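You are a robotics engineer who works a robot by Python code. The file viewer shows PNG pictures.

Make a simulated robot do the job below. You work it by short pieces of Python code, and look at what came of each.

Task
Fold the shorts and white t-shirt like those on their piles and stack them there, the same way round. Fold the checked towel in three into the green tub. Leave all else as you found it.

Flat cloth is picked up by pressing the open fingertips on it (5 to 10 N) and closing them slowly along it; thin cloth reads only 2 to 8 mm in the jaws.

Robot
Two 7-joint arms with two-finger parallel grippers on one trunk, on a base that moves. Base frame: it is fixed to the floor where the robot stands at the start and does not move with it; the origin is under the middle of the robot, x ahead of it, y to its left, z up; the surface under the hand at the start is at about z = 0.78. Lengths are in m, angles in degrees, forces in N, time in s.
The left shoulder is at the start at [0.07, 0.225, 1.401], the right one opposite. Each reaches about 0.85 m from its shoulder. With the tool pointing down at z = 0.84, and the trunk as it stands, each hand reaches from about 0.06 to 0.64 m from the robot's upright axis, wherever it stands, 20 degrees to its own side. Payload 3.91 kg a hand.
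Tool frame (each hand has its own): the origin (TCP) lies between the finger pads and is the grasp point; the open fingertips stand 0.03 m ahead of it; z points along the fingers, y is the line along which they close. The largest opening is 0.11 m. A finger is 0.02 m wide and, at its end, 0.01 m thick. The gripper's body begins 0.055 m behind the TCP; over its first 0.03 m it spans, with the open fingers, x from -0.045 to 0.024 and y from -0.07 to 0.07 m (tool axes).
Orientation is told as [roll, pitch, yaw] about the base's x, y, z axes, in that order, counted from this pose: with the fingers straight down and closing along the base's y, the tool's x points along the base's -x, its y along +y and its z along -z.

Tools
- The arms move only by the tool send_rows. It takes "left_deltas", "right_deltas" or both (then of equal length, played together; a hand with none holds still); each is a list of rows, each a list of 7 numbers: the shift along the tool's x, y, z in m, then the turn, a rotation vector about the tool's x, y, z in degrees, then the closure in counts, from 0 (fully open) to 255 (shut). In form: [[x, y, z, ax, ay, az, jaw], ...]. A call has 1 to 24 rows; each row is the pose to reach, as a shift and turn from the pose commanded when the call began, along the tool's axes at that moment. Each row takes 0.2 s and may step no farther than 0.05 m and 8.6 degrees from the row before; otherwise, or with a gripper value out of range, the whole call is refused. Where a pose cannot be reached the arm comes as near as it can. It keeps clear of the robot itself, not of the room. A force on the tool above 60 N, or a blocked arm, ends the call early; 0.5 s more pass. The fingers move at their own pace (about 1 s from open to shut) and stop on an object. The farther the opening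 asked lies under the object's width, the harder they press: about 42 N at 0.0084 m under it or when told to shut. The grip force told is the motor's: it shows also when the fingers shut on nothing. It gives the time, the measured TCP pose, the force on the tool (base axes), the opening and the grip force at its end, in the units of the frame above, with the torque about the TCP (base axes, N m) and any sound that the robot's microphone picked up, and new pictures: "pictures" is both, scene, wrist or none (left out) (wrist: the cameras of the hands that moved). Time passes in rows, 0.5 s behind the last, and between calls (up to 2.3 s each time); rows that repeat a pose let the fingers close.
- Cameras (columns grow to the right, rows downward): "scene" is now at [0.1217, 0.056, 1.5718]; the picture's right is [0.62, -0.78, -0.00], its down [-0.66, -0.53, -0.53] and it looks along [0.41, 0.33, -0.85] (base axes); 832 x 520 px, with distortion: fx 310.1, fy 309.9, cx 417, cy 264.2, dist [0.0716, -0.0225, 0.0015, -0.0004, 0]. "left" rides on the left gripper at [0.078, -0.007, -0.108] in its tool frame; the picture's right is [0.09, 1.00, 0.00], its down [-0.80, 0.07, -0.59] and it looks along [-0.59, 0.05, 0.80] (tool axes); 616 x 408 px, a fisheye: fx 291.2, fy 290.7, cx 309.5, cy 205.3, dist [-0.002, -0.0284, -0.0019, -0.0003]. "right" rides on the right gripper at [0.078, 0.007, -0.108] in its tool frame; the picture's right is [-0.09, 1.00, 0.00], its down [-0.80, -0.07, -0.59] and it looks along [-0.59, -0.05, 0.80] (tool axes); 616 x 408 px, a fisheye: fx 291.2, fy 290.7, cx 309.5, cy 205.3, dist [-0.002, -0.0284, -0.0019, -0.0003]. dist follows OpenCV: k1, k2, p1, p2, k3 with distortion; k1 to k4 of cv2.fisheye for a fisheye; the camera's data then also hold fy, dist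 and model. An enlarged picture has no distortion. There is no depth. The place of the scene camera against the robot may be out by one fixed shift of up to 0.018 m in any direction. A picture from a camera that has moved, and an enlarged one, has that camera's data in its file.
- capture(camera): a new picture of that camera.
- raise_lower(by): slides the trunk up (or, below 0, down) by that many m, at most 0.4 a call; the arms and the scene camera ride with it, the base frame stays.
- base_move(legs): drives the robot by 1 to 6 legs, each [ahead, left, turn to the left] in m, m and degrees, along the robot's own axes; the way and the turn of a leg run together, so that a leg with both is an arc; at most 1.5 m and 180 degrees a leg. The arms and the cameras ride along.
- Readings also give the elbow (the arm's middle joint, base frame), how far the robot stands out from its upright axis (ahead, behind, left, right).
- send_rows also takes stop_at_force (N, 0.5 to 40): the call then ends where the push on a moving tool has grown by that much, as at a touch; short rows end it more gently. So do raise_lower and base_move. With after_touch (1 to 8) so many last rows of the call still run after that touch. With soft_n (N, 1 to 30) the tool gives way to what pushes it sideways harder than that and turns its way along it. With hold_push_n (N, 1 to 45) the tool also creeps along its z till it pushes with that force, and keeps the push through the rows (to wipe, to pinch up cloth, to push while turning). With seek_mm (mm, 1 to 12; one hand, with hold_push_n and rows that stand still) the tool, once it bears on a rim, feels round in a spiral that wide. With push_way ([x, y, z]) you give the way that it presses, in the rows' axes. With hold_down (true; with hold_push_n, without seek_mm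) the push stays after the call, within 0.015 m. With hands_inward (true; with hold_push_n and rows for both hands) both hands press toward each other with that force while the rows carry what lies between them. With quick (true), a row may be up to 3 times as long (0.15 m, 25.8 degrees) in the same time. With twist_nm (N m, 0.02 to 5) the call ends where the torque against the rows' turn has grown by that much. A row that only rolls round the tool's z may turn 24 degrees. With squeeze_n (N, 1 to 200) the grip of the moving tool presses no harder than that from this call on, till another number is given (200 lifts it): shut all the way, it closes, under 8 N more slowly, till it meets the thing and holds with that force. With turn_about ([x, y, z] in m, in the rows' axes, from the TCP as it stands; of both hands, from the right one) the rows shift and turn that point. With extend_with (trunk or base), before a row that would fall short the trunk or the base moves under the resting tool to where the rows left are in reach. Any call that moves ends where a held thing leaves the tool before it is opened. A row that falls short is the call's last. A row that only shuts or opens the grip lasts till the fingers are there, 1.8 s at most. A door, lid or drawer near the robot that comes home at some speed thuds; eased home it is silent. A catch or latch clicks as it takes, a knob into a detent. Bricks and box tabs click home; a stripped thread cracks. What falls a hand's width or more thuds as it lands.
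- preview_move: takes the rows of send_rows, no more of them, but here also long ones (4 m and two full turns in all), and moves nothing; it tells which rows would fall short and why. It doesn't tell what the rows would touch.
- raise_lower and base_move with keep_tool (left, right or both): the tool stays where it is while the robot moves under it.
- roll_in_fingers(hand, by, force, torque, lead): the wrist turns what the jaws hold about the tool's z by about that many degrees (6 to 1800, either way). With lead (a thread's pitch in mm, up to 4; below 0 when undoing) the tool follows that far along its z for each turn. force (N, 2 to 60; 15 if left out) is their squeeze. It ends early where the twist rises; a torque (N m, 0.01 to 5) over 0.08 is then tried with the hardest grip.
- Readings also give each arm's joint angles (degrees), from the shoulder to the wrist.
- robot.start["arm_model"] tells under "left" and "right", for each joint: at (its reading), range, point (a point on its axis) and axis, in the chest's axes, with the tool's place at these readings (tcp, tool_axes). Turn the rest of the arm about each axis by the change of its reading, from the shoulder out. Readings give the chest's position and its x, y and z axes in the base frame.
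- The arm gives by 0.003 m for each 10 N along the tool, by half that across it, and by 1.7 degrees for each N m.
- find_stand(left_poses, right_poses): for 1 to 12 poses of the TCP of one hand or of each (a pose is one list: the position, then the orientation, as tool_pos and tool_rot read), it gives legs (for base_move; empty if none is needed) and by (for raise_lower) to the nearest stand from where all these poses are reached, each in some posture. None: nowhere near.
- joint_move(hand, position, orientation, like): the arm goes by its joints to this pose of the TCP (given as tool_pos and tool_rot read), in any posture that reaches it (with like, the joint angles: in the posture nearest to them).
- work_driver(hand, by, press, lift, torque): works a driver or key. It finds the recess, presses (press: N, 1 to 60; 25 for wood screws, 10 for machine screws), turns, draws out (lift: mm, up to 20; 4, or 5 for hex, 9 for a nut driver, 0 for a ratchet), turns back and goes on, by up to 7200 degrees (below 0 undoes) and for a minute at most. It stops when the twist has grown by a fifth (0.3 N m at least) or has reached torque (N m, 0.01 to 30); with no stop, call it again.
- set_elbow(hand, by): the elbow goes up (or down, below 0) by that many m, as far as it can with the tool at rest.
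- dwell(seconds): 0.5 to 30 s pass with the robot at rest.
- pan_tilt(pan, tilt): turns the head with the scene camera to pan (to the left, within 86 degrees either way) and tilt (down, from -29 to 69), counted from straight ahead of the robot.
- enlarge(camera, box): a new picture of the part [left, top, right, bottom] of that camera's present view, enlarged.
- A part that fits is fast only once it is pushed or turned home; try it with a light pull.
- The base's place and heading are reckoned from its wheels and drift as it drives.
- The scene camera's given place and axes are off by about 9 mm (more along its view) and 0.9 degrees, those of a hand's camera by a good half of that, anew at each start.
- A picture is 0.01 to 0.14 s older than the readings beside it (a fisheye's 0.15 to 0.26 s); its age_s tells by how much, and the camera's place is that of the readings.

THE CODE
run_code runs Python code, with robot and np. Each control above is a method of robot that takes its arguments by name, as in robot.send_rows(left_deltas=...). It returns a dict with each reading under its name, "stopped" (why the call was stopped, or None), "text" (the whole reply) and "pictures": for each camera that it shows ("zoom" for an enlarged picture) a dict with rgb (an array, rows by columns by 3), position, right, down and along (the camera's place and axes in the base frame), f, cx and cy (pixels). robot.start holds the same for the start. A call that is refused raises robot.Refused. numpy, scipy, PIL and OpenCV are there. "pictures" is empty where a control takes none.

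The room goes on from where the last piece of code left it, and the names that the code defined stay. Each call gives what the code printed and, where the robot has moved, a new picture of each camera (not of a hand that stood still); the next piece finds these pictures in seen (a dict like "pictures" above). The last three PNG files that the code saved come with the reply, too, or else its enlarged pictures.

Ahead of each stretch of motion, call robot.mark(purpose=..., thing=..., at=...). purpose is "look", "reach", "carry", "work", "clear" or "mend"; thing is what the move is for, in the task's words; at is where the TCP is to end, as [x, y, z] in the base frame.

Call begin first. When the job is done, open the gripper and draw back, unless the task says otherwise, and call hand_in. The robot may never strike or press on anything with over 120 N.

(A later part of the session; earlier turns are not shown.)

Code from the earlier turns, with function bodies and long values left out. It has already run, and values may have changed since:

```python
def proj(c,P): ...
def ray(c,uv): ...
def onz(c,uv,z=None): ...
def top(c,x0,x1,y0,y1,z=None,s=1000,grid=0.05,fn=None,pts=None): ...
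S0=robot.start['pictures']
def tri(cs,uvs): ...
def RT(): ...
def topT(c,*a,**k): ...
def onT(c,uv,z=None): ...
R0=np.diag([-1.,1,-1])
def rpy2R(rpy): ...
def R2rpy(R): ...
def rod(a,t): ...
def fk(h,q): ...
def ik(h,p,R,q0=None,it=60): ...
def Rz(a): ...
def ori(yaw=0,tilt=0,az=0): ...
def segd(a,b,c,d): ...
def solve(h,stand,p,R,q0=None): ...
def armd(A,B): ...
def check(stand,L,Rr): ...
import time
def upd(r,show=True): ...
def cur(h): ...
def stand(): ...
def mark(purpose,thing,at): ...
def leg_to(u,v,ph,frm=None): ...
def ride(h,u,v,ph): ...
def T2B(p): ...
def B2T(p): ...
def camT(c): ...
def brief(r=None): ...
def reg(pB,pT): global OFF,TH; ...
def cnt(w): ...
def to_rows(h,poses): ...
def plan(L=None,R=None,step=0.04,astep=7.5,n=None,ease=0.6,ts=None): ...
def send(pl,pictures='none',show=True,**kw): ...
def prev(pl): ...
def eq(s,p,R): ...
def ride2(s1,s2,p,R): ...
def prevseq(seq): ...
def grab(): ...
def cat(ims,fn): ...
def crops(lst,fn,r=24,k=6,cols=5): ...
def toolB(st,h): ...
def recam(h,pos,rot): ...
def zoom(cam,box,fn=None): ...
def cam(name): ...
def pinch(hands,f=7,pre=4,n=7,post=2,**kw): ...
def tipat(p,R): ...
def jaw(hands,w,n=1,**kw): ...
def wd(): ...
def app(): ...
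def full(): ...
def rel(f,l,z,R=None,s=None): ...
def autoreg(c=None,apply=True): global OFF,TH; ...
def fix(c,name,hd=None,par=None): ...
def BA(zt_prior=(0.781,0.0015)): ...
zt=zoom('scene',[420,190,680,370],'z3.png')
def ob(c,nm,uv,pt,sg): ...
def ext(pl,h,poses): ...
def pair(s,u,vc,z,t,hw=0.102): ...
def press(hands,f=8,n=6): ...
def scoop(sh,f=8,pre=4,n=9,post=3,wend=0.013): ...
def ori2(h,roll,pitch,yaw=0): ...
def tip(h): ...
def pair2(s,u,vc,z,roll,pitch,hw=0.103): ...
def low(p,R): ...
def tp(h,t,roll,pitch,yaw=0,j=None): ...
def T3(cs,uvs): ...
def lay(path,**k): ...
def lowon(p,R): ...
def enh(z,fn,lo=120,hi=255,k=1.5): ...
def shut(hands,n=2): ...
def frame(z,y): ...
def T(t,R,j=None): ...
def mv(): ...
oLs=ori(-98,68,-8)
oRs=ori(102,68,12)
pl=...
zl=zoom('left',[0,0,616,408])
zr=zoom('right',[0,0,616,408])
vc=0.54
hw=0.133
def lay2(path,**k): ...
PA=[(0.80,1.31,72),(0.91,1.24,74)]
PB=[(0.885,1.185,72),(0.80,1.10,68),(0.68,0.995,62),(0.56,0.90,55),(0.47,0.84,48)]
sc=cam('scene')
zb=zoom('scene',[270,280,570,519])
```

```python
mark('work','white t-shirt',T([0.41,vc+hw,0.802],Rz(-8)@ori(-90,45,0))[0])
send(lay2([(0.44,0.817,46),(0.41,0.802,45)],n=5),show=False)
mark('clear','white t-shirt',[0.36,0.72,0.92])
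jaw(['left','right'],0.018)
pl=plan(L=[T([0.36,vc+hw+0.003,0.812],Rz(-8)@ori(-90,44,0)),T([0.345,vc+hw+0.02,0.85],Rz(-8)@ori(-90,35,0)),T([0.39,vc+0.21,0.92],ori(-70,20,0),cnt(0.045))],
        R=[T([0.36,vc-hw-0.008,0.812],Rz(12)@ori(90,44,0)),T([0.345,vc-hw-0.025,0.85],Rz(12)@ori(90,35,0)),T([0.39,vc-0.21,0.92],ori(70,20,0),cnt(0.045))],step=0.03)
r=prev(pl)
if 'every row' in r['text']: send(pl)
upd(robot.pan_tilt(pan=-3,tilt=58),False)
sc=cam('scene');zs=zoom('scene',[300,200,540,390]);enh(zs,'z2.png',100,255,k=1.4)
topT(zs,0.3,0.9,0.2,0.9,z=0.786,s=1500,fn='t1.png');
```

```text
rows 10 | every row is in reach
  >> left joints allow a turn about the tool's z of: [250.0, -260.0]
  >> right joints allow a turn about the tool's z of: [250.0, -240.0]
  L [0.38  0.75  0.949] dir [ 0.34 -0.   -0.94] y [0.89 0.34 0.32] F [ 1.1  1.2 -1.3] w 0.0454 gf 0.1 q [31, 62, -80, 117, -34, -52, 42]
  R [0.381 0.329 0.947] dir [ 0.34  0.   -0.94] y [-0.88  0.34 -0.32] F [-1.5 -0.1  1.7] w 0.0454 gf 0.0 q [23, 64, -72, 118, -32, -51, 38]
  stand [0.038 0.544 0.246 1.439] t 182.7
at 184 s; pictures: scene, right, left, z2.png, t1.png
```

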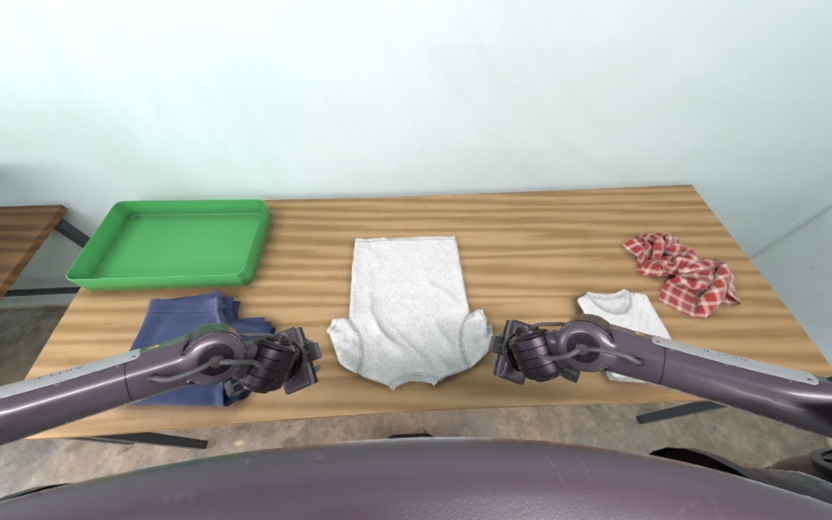

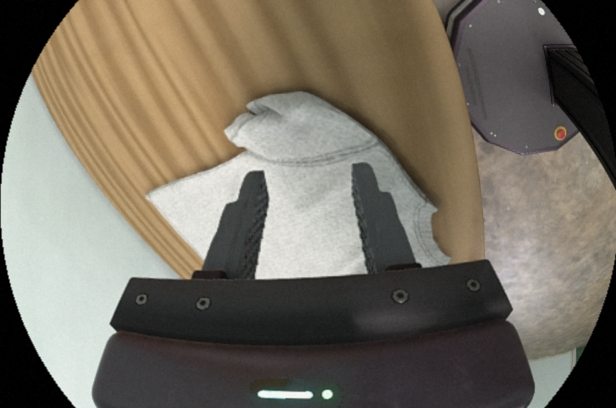

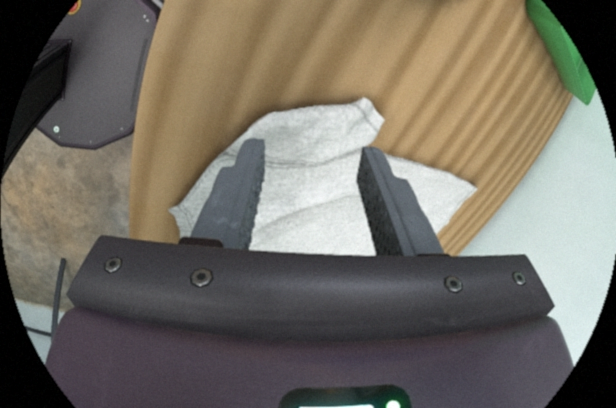

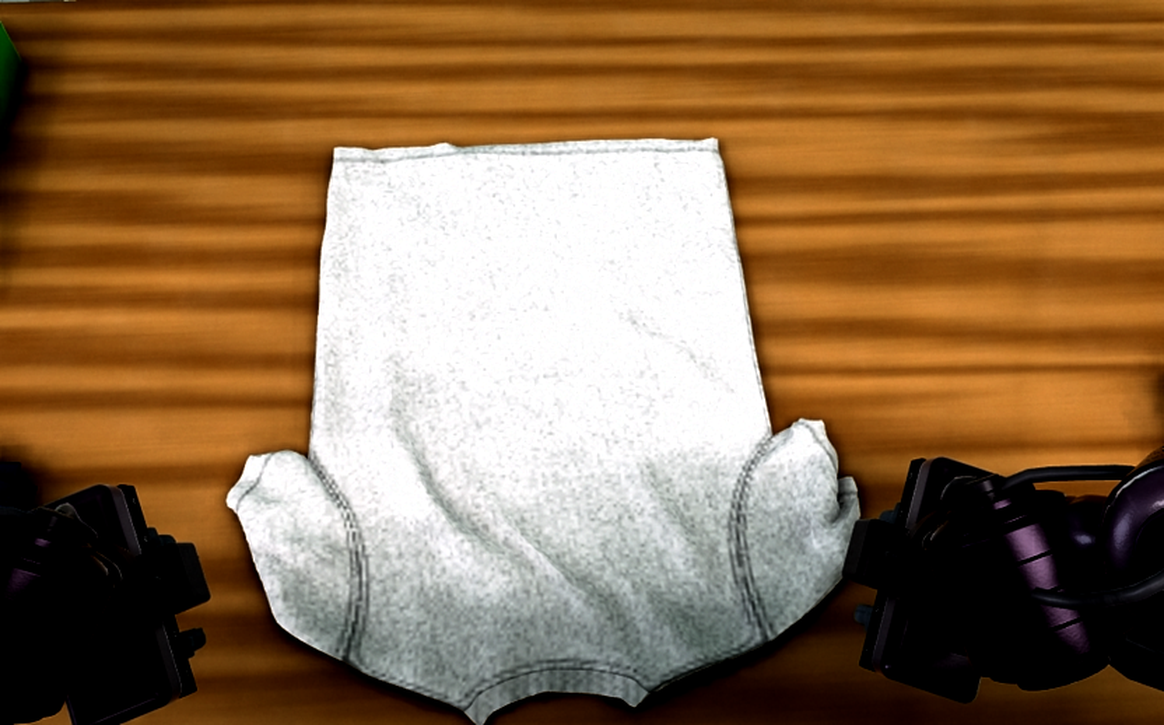

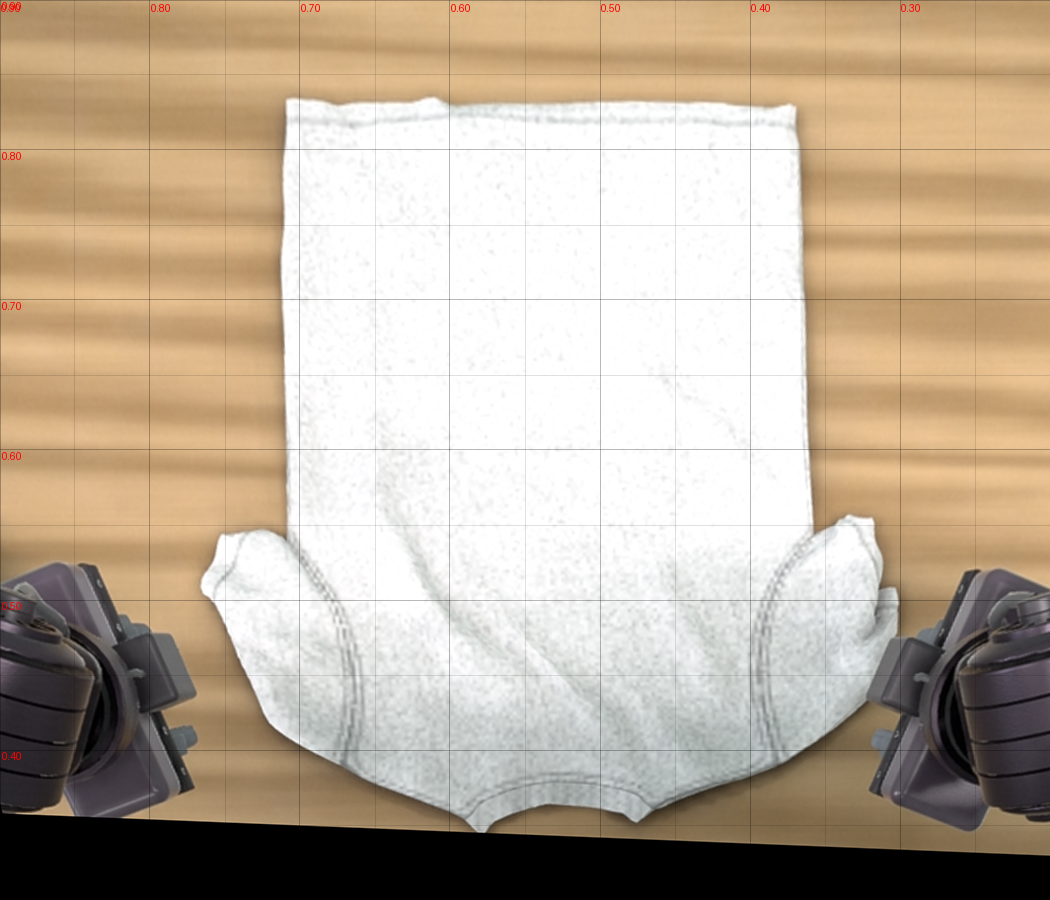

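```python
zl=zoom('left',[230,60,410,200]);enh(zl,'z1.png',90,255,k=1.4)
zr=zoom('right',[205,60,395,200]);enh(zr,'z2.png',70,245,k=1.4)
cat([topT(fix(S0['scene'],'scene',0.1),0.28,0.66,-0.22,0.10,z=0.808,s=1800),topT(zt,0.28,0.66,-0.22,0.10,z=0.808,s=1800)],'t1.png')
```

```text
at 184 s; pictures: z1.png, z2.png, t1.png
```

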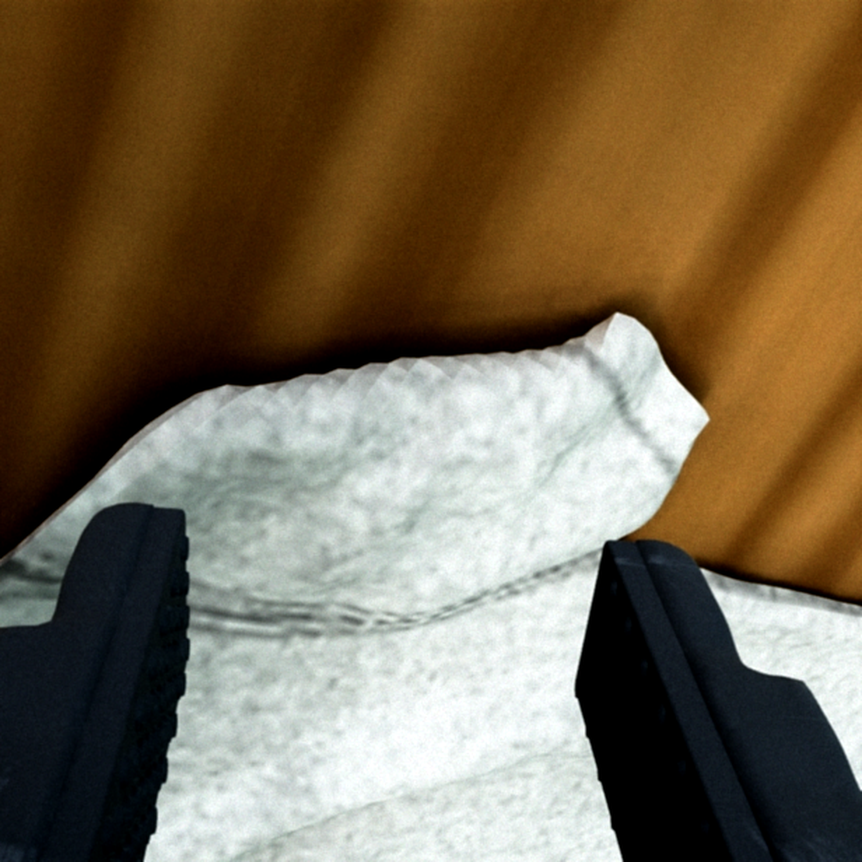

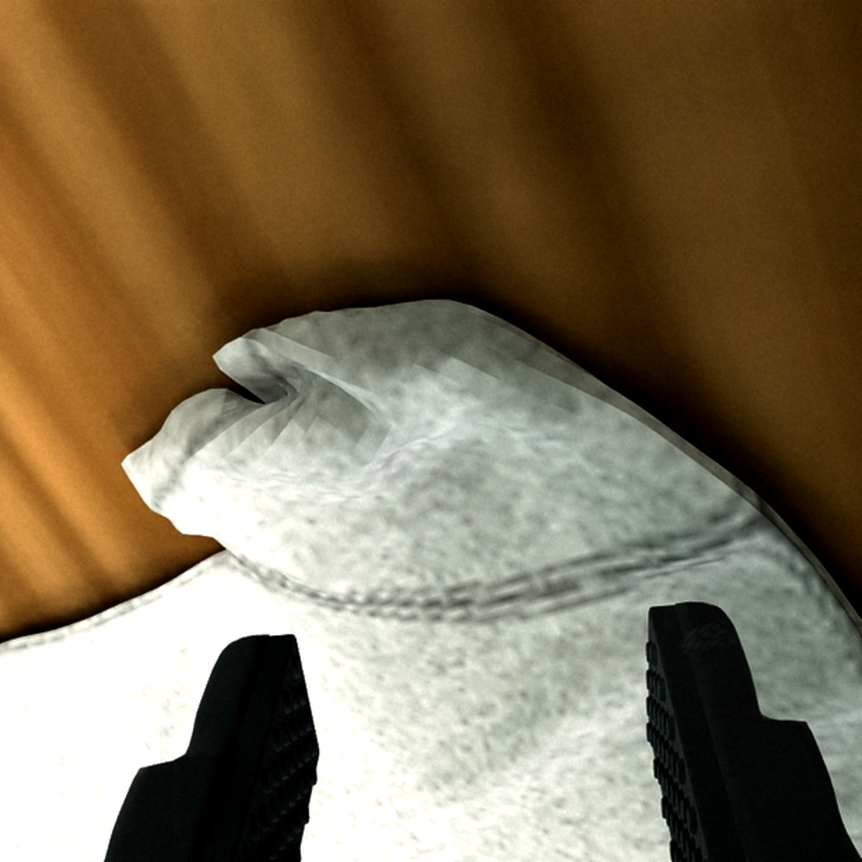

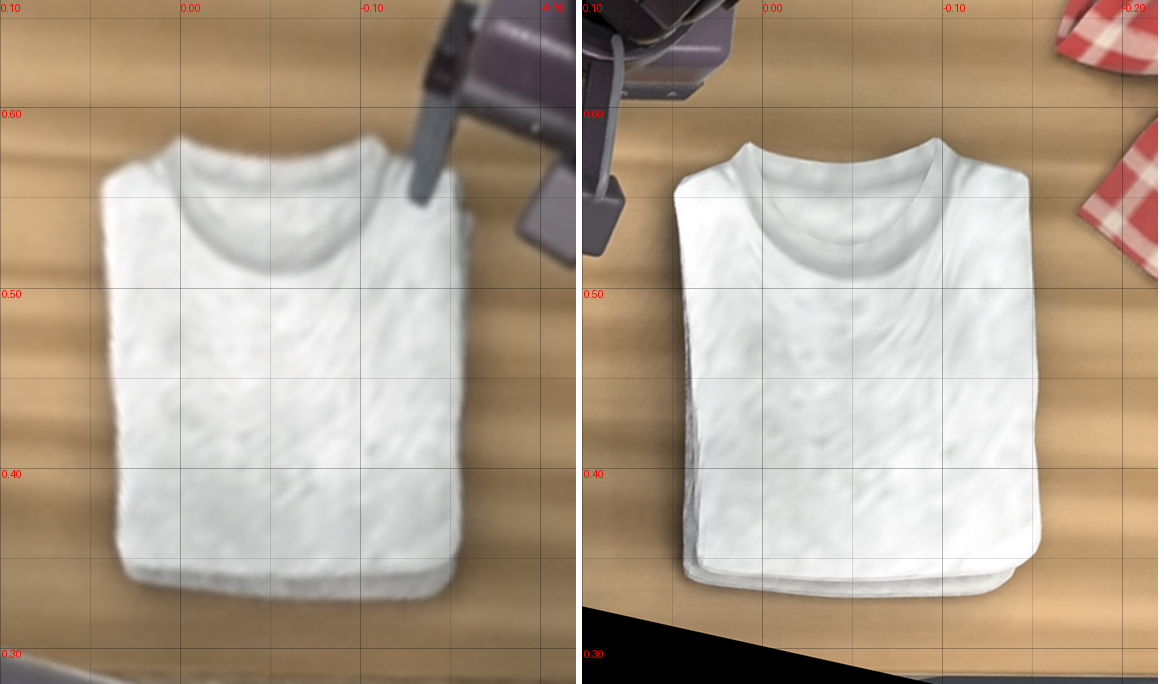

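```python
def sideposes(side,pf=8):
    """(far,near) tool poses: over, pick, apex, set down, stroke; side +1 = left flap"""
    vf=0.535+side*0.098
    eF,eN=(0.708,0.738) if side>0 else (0.370,0.305)
    out=[]
    oP=lambda p:ori(0,p,0)@R0.T@ori(0,7,-90*side)
    oE=lambda p:ori(0,p,0)@R0.T@ori(0,8,90*side)
    rF=abs(eF-vf)-0.022;rN=abs(eN-vf)-0.022
    out.append((T([0.80,eF-side*0.012,0.85],oP(pf))[:2],T([0.46,eN-side*0.012,0.85],oP(0))[:2]))
    out.append((T([0.80,eF-side*0.012,0.784],oP(pf))[:2],T([0.46,eN-side*0.012,0.784],oP(0))[:2]))
    out.append((T([0.80,vf,0.785+rF],ori(0,pf,0))[:2],T([0.46,vf,0.785+rN],ori(0,0,0))[:2]))
    out.append((T([0.80,vf-side*rF,0.792],oE(pf))[:2],T([0.46,vf-side*rN,0.795],oE(0))[:2]))
    out.append((T([0.80,vf-side*(rF+0.04),0.792],oE(pf))[:2],T([0.46,vf-side*(rN+0.04),0.795],oE(0))[:2]))
    return out
def short(r): return r['text'][:150].replace('\n',' | ')
def prevseq(seq,quiet=False):
    a={'left_deltas':to_rows('left',[eq(s,*l)+(0,) for s,l,r in seq]),'right_deltas':to_rows('right',[eq(s,*r)+(0,) for s,l,r in seq])}
    r=robot.preview_move(**a)
    if not quiet:print(r['text'])
    return r
t0=time.time()
for far,ph,vas in (('R',30,(0.35,0.45,0.55)),('R',15,(0.5,0.6)),('L',-15,(0.7,0.8)),('L',-30,(0.75,0.85,0.95))):
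    for va in vas:
        s=(0.18,va,ph,1.30)
        seq=[(s,n,f) if far=='R' else (s,f,n) for f,n in sideposes(1)]
        print(far,ph,va,short(prevseq(seq,True)))
print(time.time()-t0)
```

```text
R 30 0.35 right hand would fall short: row 1, 2, 3 (row 1: the arm is stretched; short by 0.054 m and 12.0 degrees; another posture of the arm reaches the last 
R 30 0.45 right hand would fall short: row 2 (row 2: the arm is stretched; short by 0.015 m and 0.0 degrees; another posture of the arm reaches the last pose; w
R 30 0.55 left hand would fall short: row 4, 5 (row 4: the arm would meet the robot's body; short by 0.029 m and 2.0 degrees; the last pose is in reach with the
R 15 0.5 right hand would fall short: row 1, 2, 3 (row 1: the arm would meet the robot's body; short by 0.016 m and 3.0 degrees; another posture of the arm rea
R 15 0.6 left hand would fall short: row 3, 4, 5 (row 3: joint 5, 7 at its end (1 is at the shoulder); short by 0.008 m and 1.0 degrees; the last pose is in re
L -15 0.7 left hand would fall short: row 5 (row 5: the arm is stretched; short by 0.027 m and 0.0 degrees; the last pose is in reach with the trunk moved by -0
L -15 0.8 left hand would fall short: row 4, 5 (row 4: the arm is stretched; short by 0.058 m and 7.0 degrees; no clear posture reaches the last pose from here;
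L -30 0.75 every row is in reach
L -30 0.85 left hand would fall short: row 4, 5 (row 4: the arm is stretched; short by 0.026 m and 3.0 degrees; the last pose is in reach with the trunk moved by
L -30 0.95 left hand would fall short: row 3, 4, 5 (row 3: joint 4 at its end (1 is at the shoulder); short by 0.039 m and 4.0 degrees; no clear posture reaches 
5.082038164138794
at 184 s; pictures: scene
```

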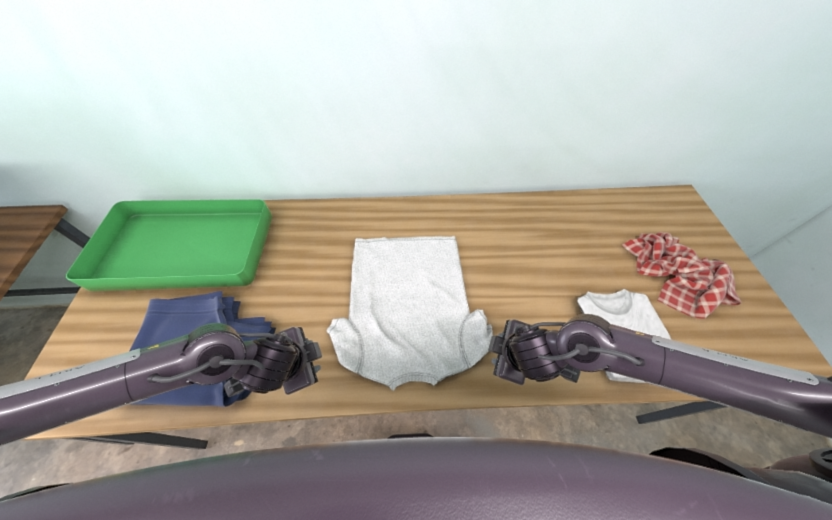

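```python
for ph in (-25,-32):
  for hz in (1.27,1.32):
    for va in (0.66,0.72,0.78):
        s=(0.19,va,ph,hz);seq=[(s,f,n) for f,n in sideposes(1)]
        a=short(prevseq(seq,True))[:90]
        res=[]
        if 'every' in a:
            for vb in (0.45,0.52,0.59,0.66):
                s2=(0.19,vb,ph,hz)
                b=prevseq(seq+[(s,)+sideposes(1)[2]]+[(s2,f,n) for f,n in sideposes(-1)],True)
                res.append((vb,'ok' if 'every' in b['text'] else b['text'][:70]))
        print(ph,hz,va,a,res)
```

```text
-25 1.27 0.66 right hand would fall short: row 1, 2 (row 1: the arm would meet the robot's body; short b []
-25 1.27 0.72 right hand would fall short: row 4, 5 (row 4: the arm would meet the robot's body; short b []
-25 1.27 0.78 left hand would fall short: row 5 (row 5: the arm is stretched; short by 0.011 m and 0.0 d []
-25 1.32 0.66 right hand would fall short: row 1, 2 (row 1: the arm would meet the robot's body; short b []
-25 1.32 0.72 every row is in reach [(0.45, 'right hand would fall short: row 10, 11 (row 10: the arm would meet th'), (0.52, 'right hand would fall short: row 7, 11 (row 7: the arm would meet the '), (0.59, 'left hand would fall short: row 8 (row 8: the arm is stretched; short '), (0.66, 'left hand would fall short: row 7, 8, 9 (row 7: the arm is stretched; ')]
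-25 1.32 0.78 left hand would fall short: row 4, 5 (row 4: the arm is stretched; short by 0.006 m and 1. []
-32 1.27 0.66 right hand would fall short: row 1, 2, 3, 5 (row 1: the arm would meet the robot's body; s []
-32 1.27 0.72 right hand would fall short: row 1, 4, 5 (row 1: the arm would meet the robot's body; shor []
-32 1.27 0.78 every row is in reach [(0.45, 'right hand would fall short: row 10, 11 (row 10: the arm would meet th'), (0.52, 'right hand would fall short: row 10, 11 (row 10: the arm would meet th'), (0.59, 'right hand would fall short: row 11 (row 11: the arm would meet the ro'), (0.66, 'left hand would fall short: row 8 (row 8: the arm is stretched; short ')]
-32 1.32 0.66 right hand would fall short: row 1, 2, 3 (row 1: the arm would meet the robot's body; shor []
-32 1.32 0.72 every row is in reach [(0.45, 'right hand would fall short: row 10, 11 (row 10: the arm would meet th'), (0.52, 'right hand would fall short: row 7, 10, 11 (row 7: the arm would meet '), (0.59, 'right hand would fall short: row 7, 8, 9, 10 (row 7: the arm would mee'), (0.66, 'left hand would fall short: row 8, 9 (row 8: the arm is stretched; sho')]
-32 1.32 0.78 left hand would fall short: row 5 (row 5: the arm is stretched; short by 0.005 m and 0.0 d []
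at 184 s; pictures: scene
```

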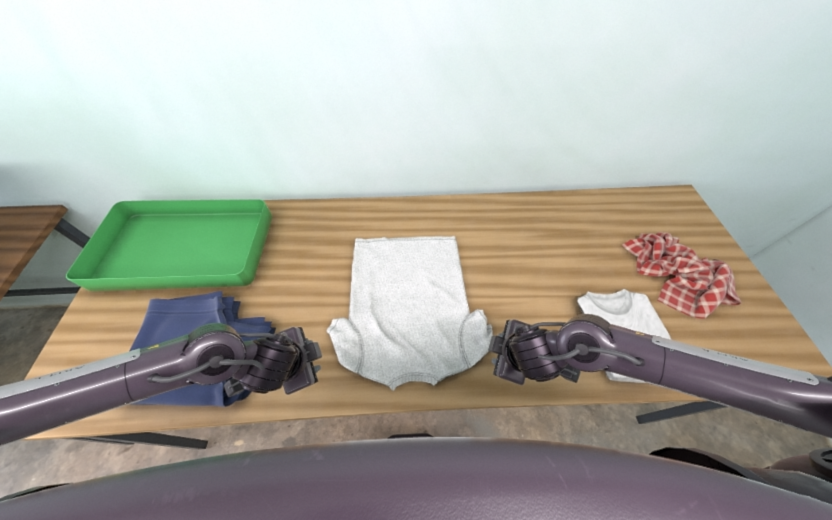

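```python
for ph in (-30,-40):
  for ua in (0.15,0.19):
    for hz in (1.31,):
        out=[]
        for side,vas in ((1,(0.68,0.73,0.78,0.83)),(-1,(0.5,0.55,0.6,0.65,0.7))):
            o=''
            for va in vas:
                s=(ua,va,ph,hz);t=prevseq([(s,f,n) for f,n in sideposes(side,15)],True)['text']
                o+=' %.2f:%s'%(va,'OK' if 'every' in t else ('L' if 'left hand' in t else '')+('R' if 'right hand' in t else ''))
            out.append(o)
        print(ph,ua,hz,out)
```

```text
-30 0.15 1.31 [' 0.68:R 0.73:R 0.78:L 0.83:L', ' 0.50:R 0.55:R 0.60:LR 0.65:L 0.70:L']
-30 0.19 1.31 [' 0.68:R 0.73:OK 0.78:OK 0.83:L', ' 0.50:R 0.55:R 0.60:R 0.65:L 0.70:L']
-40 0.15 1.31 [' 0.68:R 0.73:R 0.78:R 0.83:L', ' 0.50:R 0.55:R 0.60:R 0.65:R 0.70:L']
-40 0.19 1.31 [' 0.68:R 0.73:R 0.78:R 0.83:OK', ' 0.50:R 0.55:R 0.60:R 0.65:R 0.70:L']
at 184 s; pictures: scene
```

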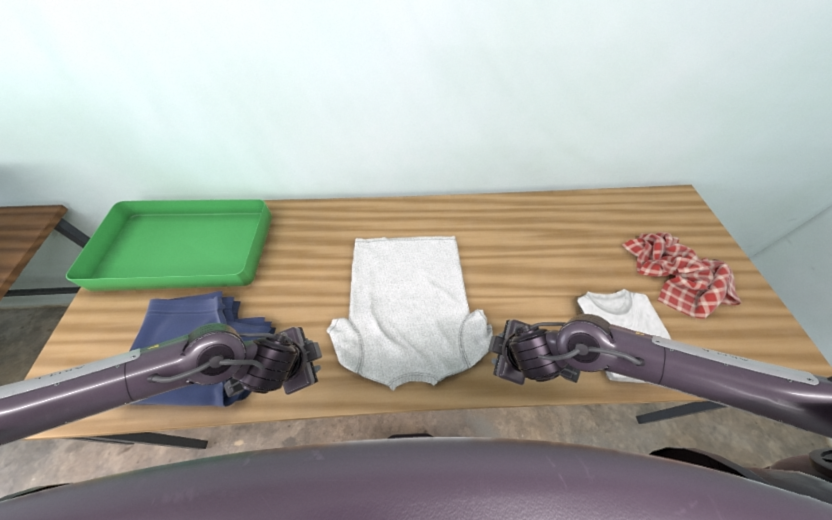

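```python
s1=(0.20,0.755,-30,1.31)
SP=sideposes(1,10);f,n=SP[0]
jw=cnt(0.036)
up=np.array([0,0,0.015])
pl=plan(L=[eq(s1,f[0]+up,f[1])+(jw,)],R=[eq(s1,n[0]+up,n[1])+(jw,)])
r=prev(ext(pl,0,{'left':[eq(s1,*f) for f,n in SP[1:]],'right':[eq(s1,*n) for f,n in SP[1:]]}))
if 'every row' in r['text']:
    mark('reach','white t-shirt',f[0]+up)
    send(pl)
    upd(robot.base_move(legs=[leg_to(*s1[:3])]),False)
    upd(robot.raise_lower(by=1.31-stand()[3]),False)
    autoreg();brief()
    zl=zoom('left',[100,0,520,260]);zr=zoom('right',[100,0,520,260])
    a=topT(zl,0.62,0.92,0.55,0.85,z=0.785,s=1800,pts=[tip('left')]);b=topT(zr,0.32,0.62,0.55,0.85,z=0.788,s=1800,pts=[tip('right')])
    cat([a,b],'t1.png');topT(cam('scene'),0.3,0.9,0.2,0.9,z=0.786,s=1200,fn='t2.png')
```

```text
rows 20 | every row is in reach
  >> left joints allow a turn about the tool's z of: [350.0, -40.0]
  >> right joints allow a turn about the tool's z of: [160.0, -20.0]
  L [0.58  0.796 1.022] dir [ 0.21 -0.01 -0.98] y [-0.48  0.87 -0.12] F [ 1.4  1.1 -0.3] w 0.0365 gf 0.1 q [43, 40, -47, 81, -77, -39, 138]
  R [0.274 0.652 1.024] dir [ 0.07 -0.11 -0.99] y [-0.5   0.86 -0.13] F [-0.8 -1.2 -0.4] w 0.0365 gf 0.0 q [3, -1, -65, 103, -12, -109, 47]
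  stand [0.038 0.544 0.246 1.439] t 188.9
edge pts 177 v range -0.15 0.96 angle -1.19 u at robot 1.0368
stand [  0.191   0.753 -28.664   1.31 ]
  L [0.785 0.707 0.894] dir [ 0.18 -0.12 -0.98] y [ 0.01  0.99 -0.12] F [ 1.3 -0.5 -2.4] w 0.0365 gf 0.1 q [43, 40, -47, 81, -77, -39, 138]
  R [0.448 0.731 0.896] dir [ 0.01 -0.13 -0.99] y [-0.01  0.99 -0.13] F [-1.7 -0.9  1.5] w 0.0365 gf 0.0 q [3, -1, -65, 103, -12, -110, 47]
  stand [  0.191   0.753 -28.664   1.31 ] t 193.6
at 194 s; pictures: scene, right, left, t1.png, t2.png
```

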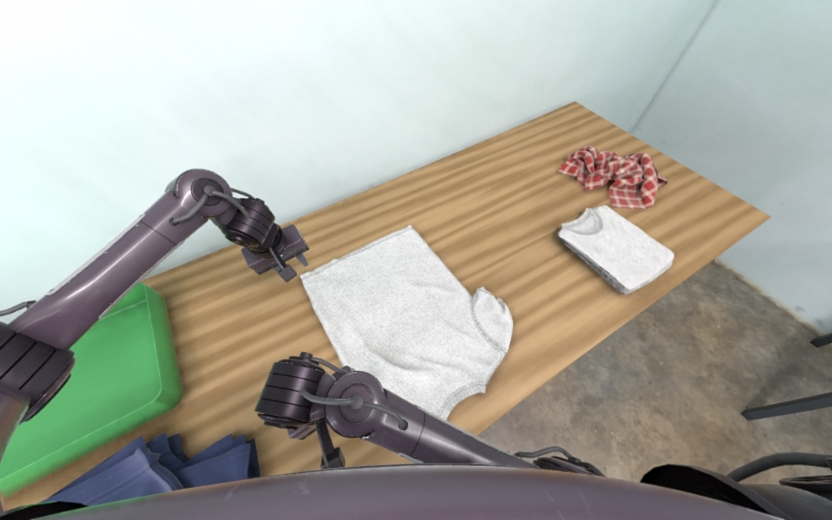

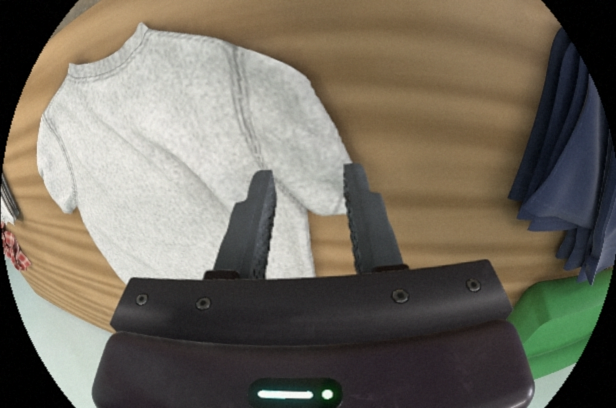

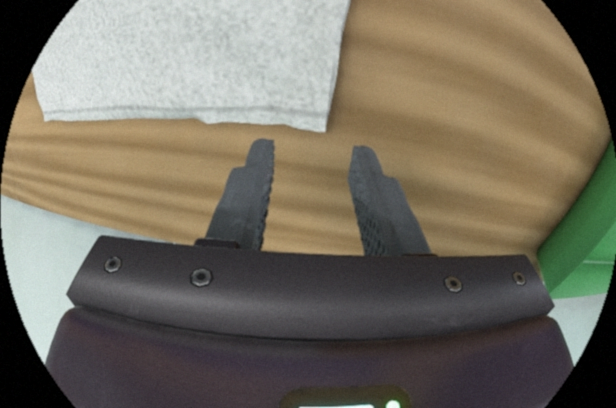

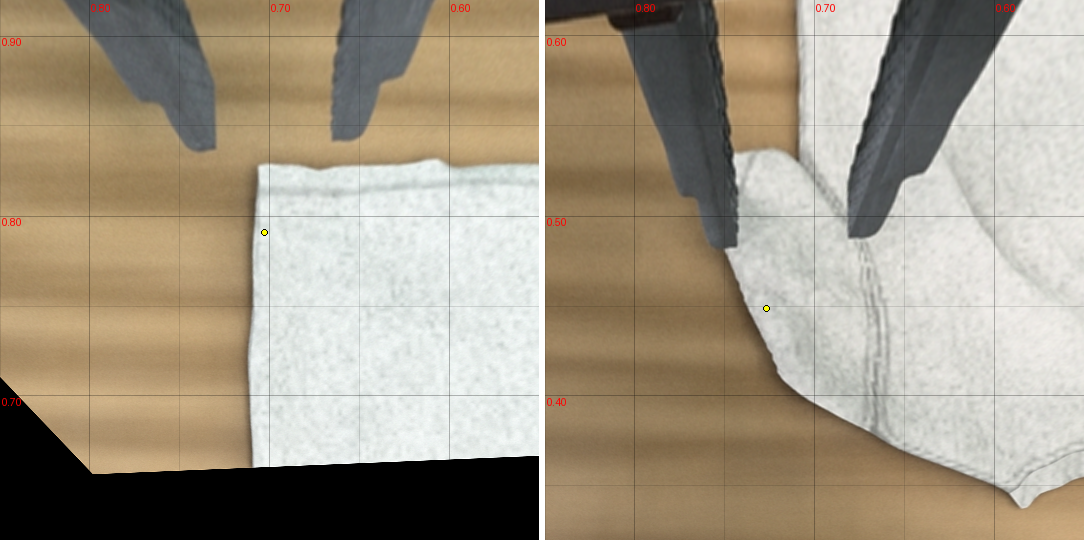

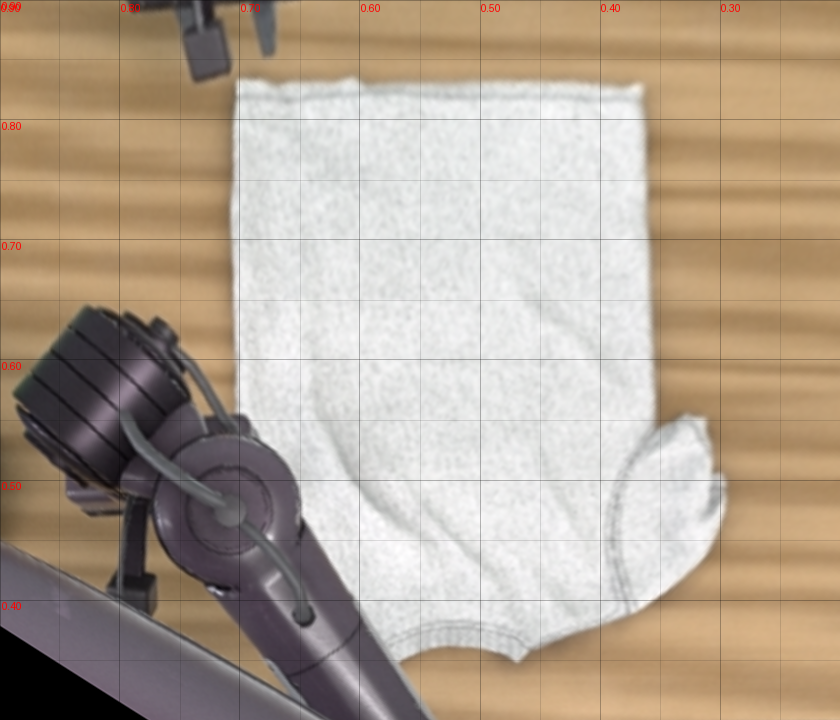

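```python
def oP(side,p,roll=7): return ori(0,p,0)@R0.T@ori(0,roll,-90*side)
mark('reach','white t-shirt',tipat([0.805,0.695,0.784],oP(1,8)))
pl=plan(L=[T([0.805,0.695,0.791],oP(1,8))],R=[T([0.455,0.730,0.793],oP(1,0))],step=0.022)
r=prev(pl)
if 'every row' in r['text']:
    send(pl,show=False)
    mark('work','white t-shirt',tipat([0.805,0.683,0.784],oP(1,8)))
    r=scoop({'left':[0,-0.012,0],'right':[0,-0.012,0]},f=7,pre=10,n=6)
    zoom('left',[200,60,420,240],'z1.png');zoom('right',[200,90,420,270],'z2.png')
```

```text
rows 4 | every row is in reach
  >> left joints allow a turn about the tool's z of: [340.0, -160.0]
  >> right joints allow a turn about the tool's z of: [190.0, -120.0]
  L [0.802 0.684 0.812] dir [ 0.14 -0.13 -0.98] y [ 0.02  0.99 -0.13] F [-0.5  3.5  6.9] w 0.0036 gf 6.3 q [43, 31, -52, 60, -62, -36, 121]
  R [0.456 0.721 0.814] dir [ 0.   -0.12 -0.99] y [-0.    0.99 -0.12] F [-0.8  1.6  6.7] w 0.0042 gf 5.0 q [4, 1, -65, 91, -12, -96, 48]
  stand [  0.191   0.753 -28.664   1.31 ] t 204.0
at 204 s; pictures: scene, right, left, z1.png, z2.png
```

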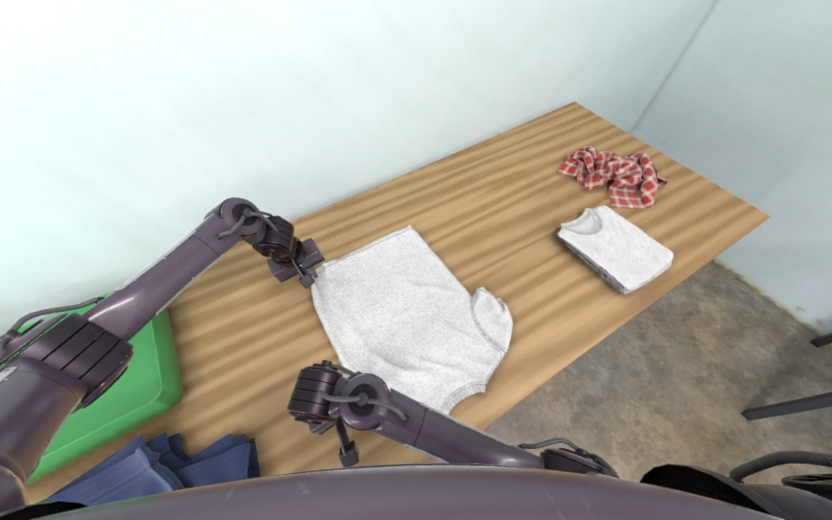

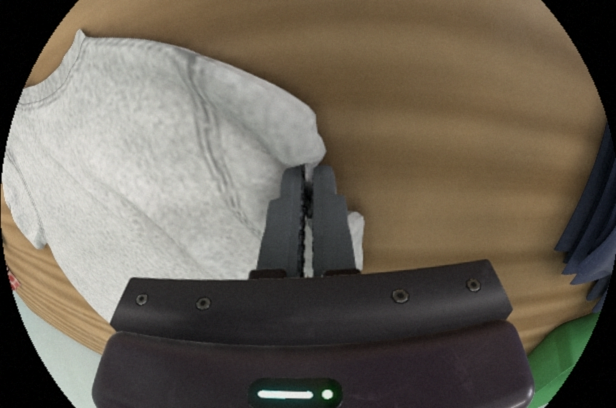

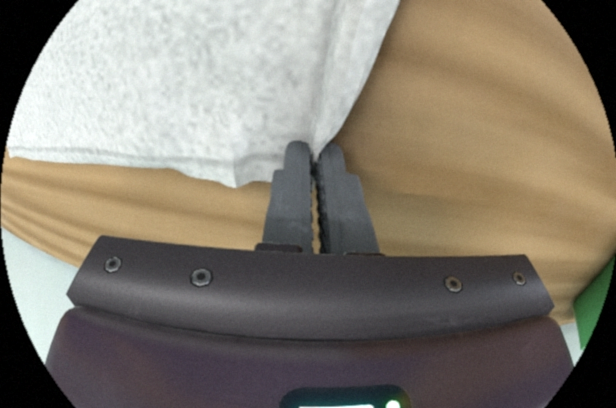

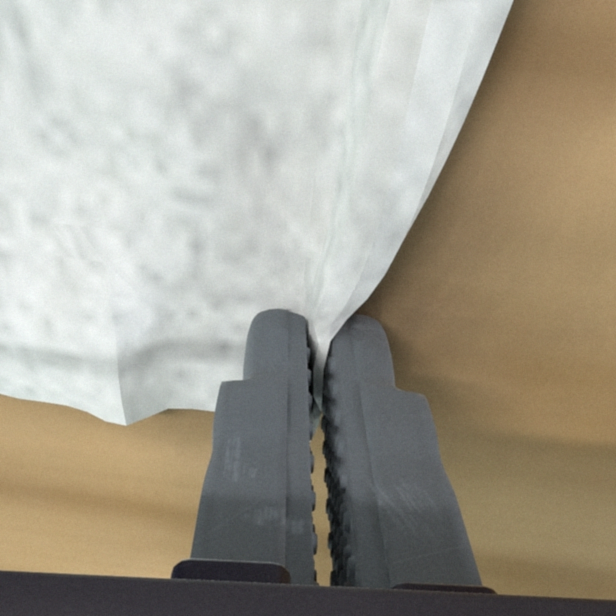

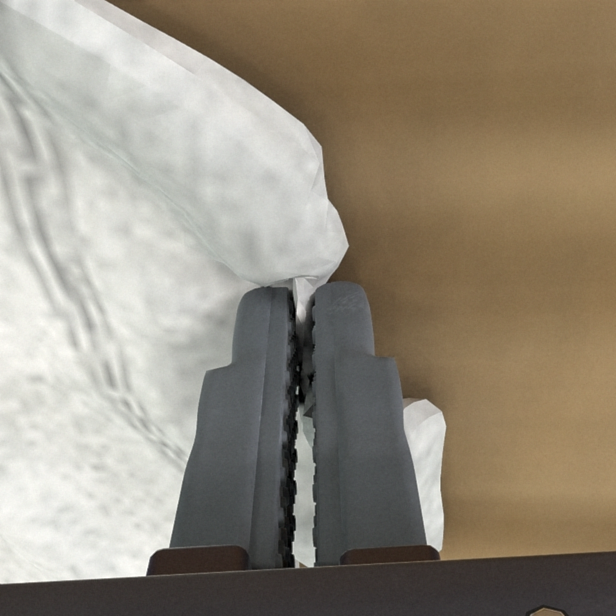

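```python
def arcpose(u,vf,r,side,a,pitch,z0=0.786,k=1.0,rollend=8):
    a_=np.radians(a);roll=7+(-rollend-7)*a/180
    return T([u,vf+side*r*np.cos(a_),z0+k*r*np.sin(a_)],oP(side,pitch,roll))
rF,rN=0.048,0.087
angs=(25,55,85,105)
pl=plan(L=[arcpose(0.806,0.632,rF,1,a,8) for a in angs],R=[arcpose(0.456,0.628,rN,1,a,0,k=0.92) for a in angs],step=0.02)
r=prev(pl)
if 'every row' in r['text']:
    mark('work','white t-shirt',pl['right'][-1][0]);send(pl)
    zs=zoom('scene',[270,210,540,450]);enh(zs,'z2.png',80,255,k=1.3);zoom('left',[0,0,616,408],'z1.png');zoom('right',[0,0,616,408],'z3.png')
```

```text
rows 8 | every row is in reach
  >> left joints allow a turn about the tool's z of: [350.0, -190.0]
  >> right joints allow a turn about the tool's z of: [200.0, 0.0]
  L [0.802 0.62  0.858] dir [ 0.14  0.04 -0.99] y [-0.01  1.    0.04] F [ 2.5  1.8 -1.4] w 0.0034 gf 5.8 q [55, 17, -53, 46, -74, -47, 130]
  R [0.456 0.604 0.89 ] dir [-0.01  0.02 -1.  ] y [0.   1.   0.02] F [-0.4  1.9  0.3] w 0.0025 gf 41.8 q [-12, -2, -32, 113, -26, -105, 28]
  stand [  0.191   0.753 -28.664   1.31 ] t 206.5
at 207 s; pictures: scene, right, left, z2.png, z1.png, z3.png
```

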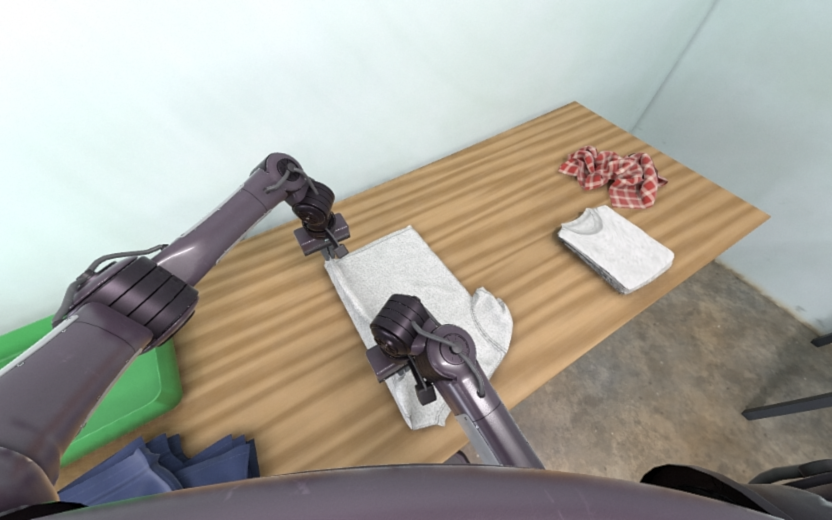

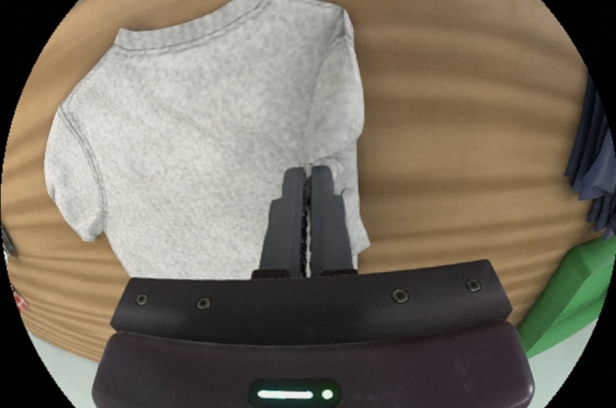

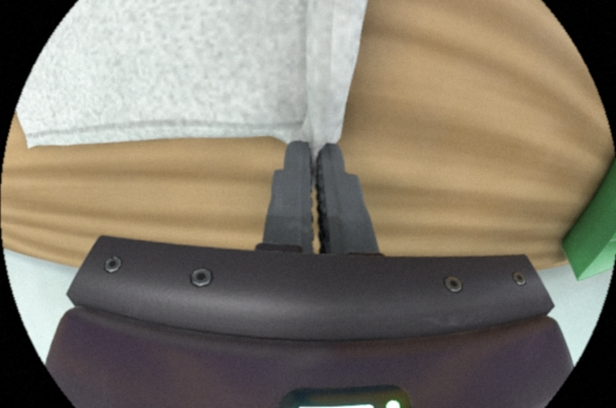

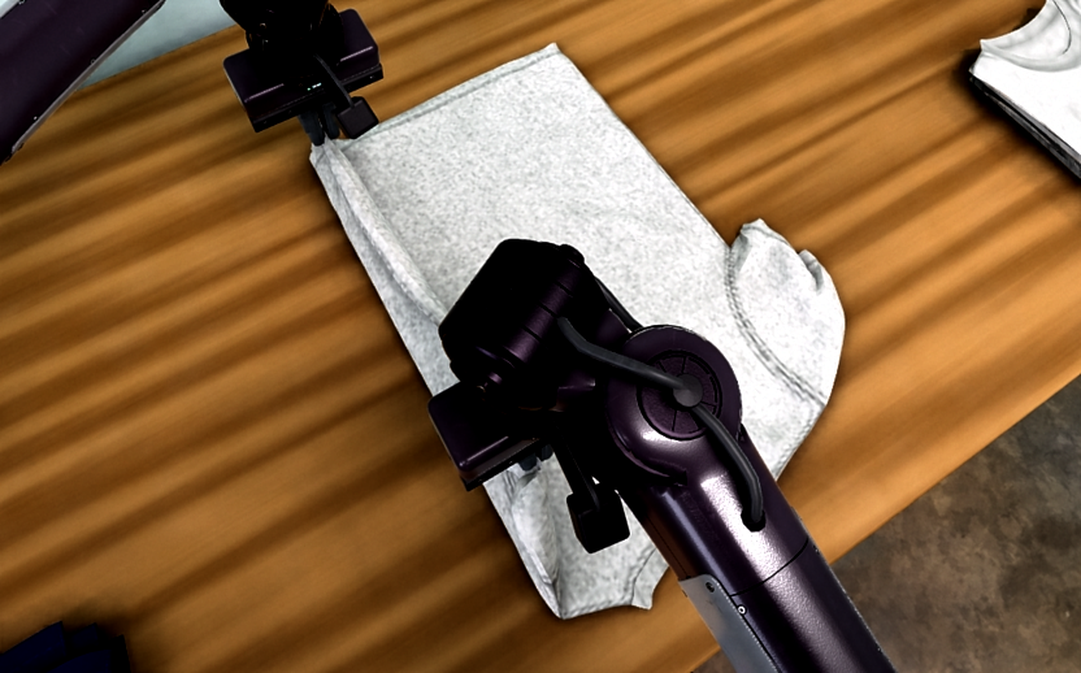

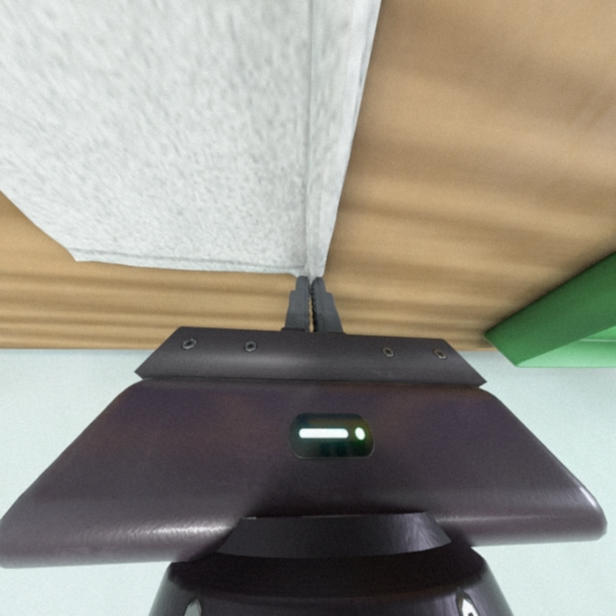

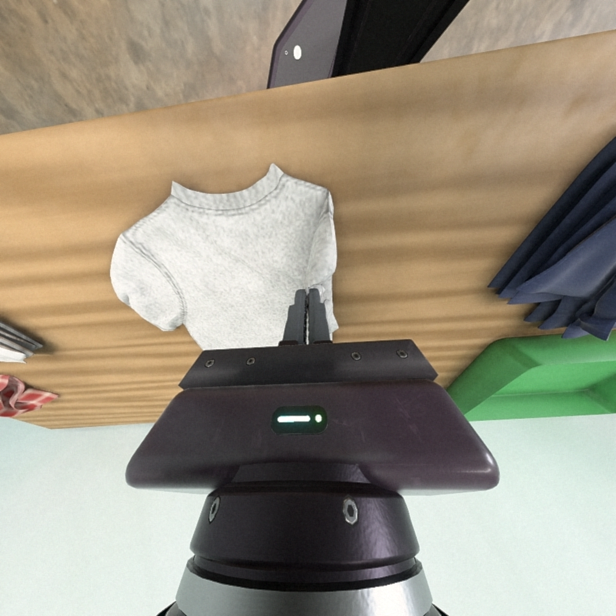

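```python
pl=plan(L=[arcpose(0.806,0.632,rF,1,135,8,rollend=14),T([0.806,0.585,0.797],oP(1,8,-14))],R=[arcpose(0.456,0.628,rN,1,135,0,k=0.85,rollend=12),T([0.456,0.545,0.802],oP(1,0,-12))],step=0.018)
r=prev(pl)
if 'every row' in r['text']:
    mark('work','white t-shirt',pl['right'][-1][0]);send(pl)
    zs=zoom('scene',[270,210,540,450]);enh(zs,'z2.png',80,255,k=1.3)
    zl=zoom('left',[100,0,520,260]);zr=zoom('right',[100,0,520,260])
    a=topT(zl,0.62,0.92,0.45,0.75,z=0.788,s=1800,pts=[tip('left')]);b=topT(zr,0.32,0.62,0.45,0.75,z=0.788,s=1800,pts=[tip('right')])
    cat([a,b],'t1.png');topT(zs,0.3,0.9,0.2,0.9,z=0.788,s=1200,fn='t2.png')
```

```text
rows 6 | right hand would fall short: row 1, 2, 3, 4, 5, 6 (row 1: the arm would meet the robot's body; short by 0.008 m and 1.0 degrees; another posture of the arm reaches the last pose; with extend_with the robot looks for a place from which the rows are in reach)
at 210 s; pictures: scene
```

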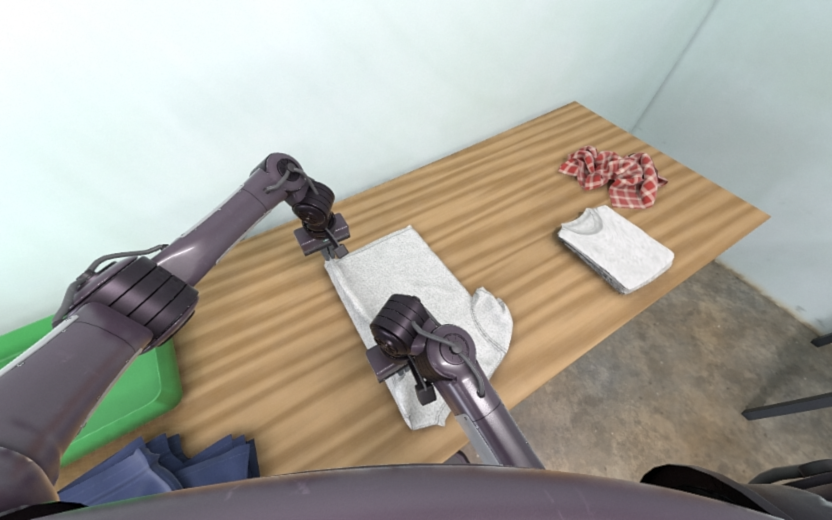

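```python
for pt,ro in ((10,10),(15,8),(15,0),(22,0)):
    pl=plan(L=[arcpose(0.806,0.632,rF,1,135,8,rollend=14),T([0.806,0.585,0.797],oP(1,8,-14))],R=[arcpose(0.456,0.628,rN,1,135,pt,k=0.85,rollend=ro),T([0.456,0.545,0.802],oP(1,pt,-ro))],step=0.018)
    r=prev(pl)
    if 'every row' in r['text']: break
if 'every row' in r['text']:
    mark('work','white t-shirt',pl['right'][-1][0]);send(pl)
    zs=zoom('scene',[270,210,540,450]);enh(zs,'z2.png',80,255,k=1.3)
    zl=zoom('left',[100,0,520,260]);zr=zoom('right',[100,0,520,260])
    a=topT(zl,0.62,0.92,0.45,0.75,z=0.788,s=1800,pts=[tip('left')]);b=topT(zr,0.32,0.62,0.45,0.75,z=0.788,s=1800,pts=[tip('right')])
    cat([a,b],'t1.png');topT(zs,0.3,0.9,0.2,0.9,z=0.788,s=1200,fn='t2.png')
```

```text
rows 5 | every row is in reach
  >> left joints allow a turn about the tool's z of: [260.0, -80.0]
  >> right joints allow a turn about the tool's z of: [120.0, -230.0]
  L [0.802 0.579 0.825] dir [ 0.13  0.24 -0.96] y [-0.03  0.97  0.24] F [ 2.5 -0.6 -3. ] w 0.0034 gf 6.0 q [64, -7, -44, 3, -46, -60, 97]
  R [0.452 0.54  0.832] dir [ 0.18  0.18 -0.97] y [-0.03  0.98  0.17] F [-0.8 -0.5  2.4] w 0.0025 gf 42.5 q [-22, -7, -9, 111, -32, -84, 8]
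  stand [  0.191   0.753 -28.664   1.31 ] t 212.9
at 213 s; pictures: scene, right, left, z2.png, t1.png, t2.png
```

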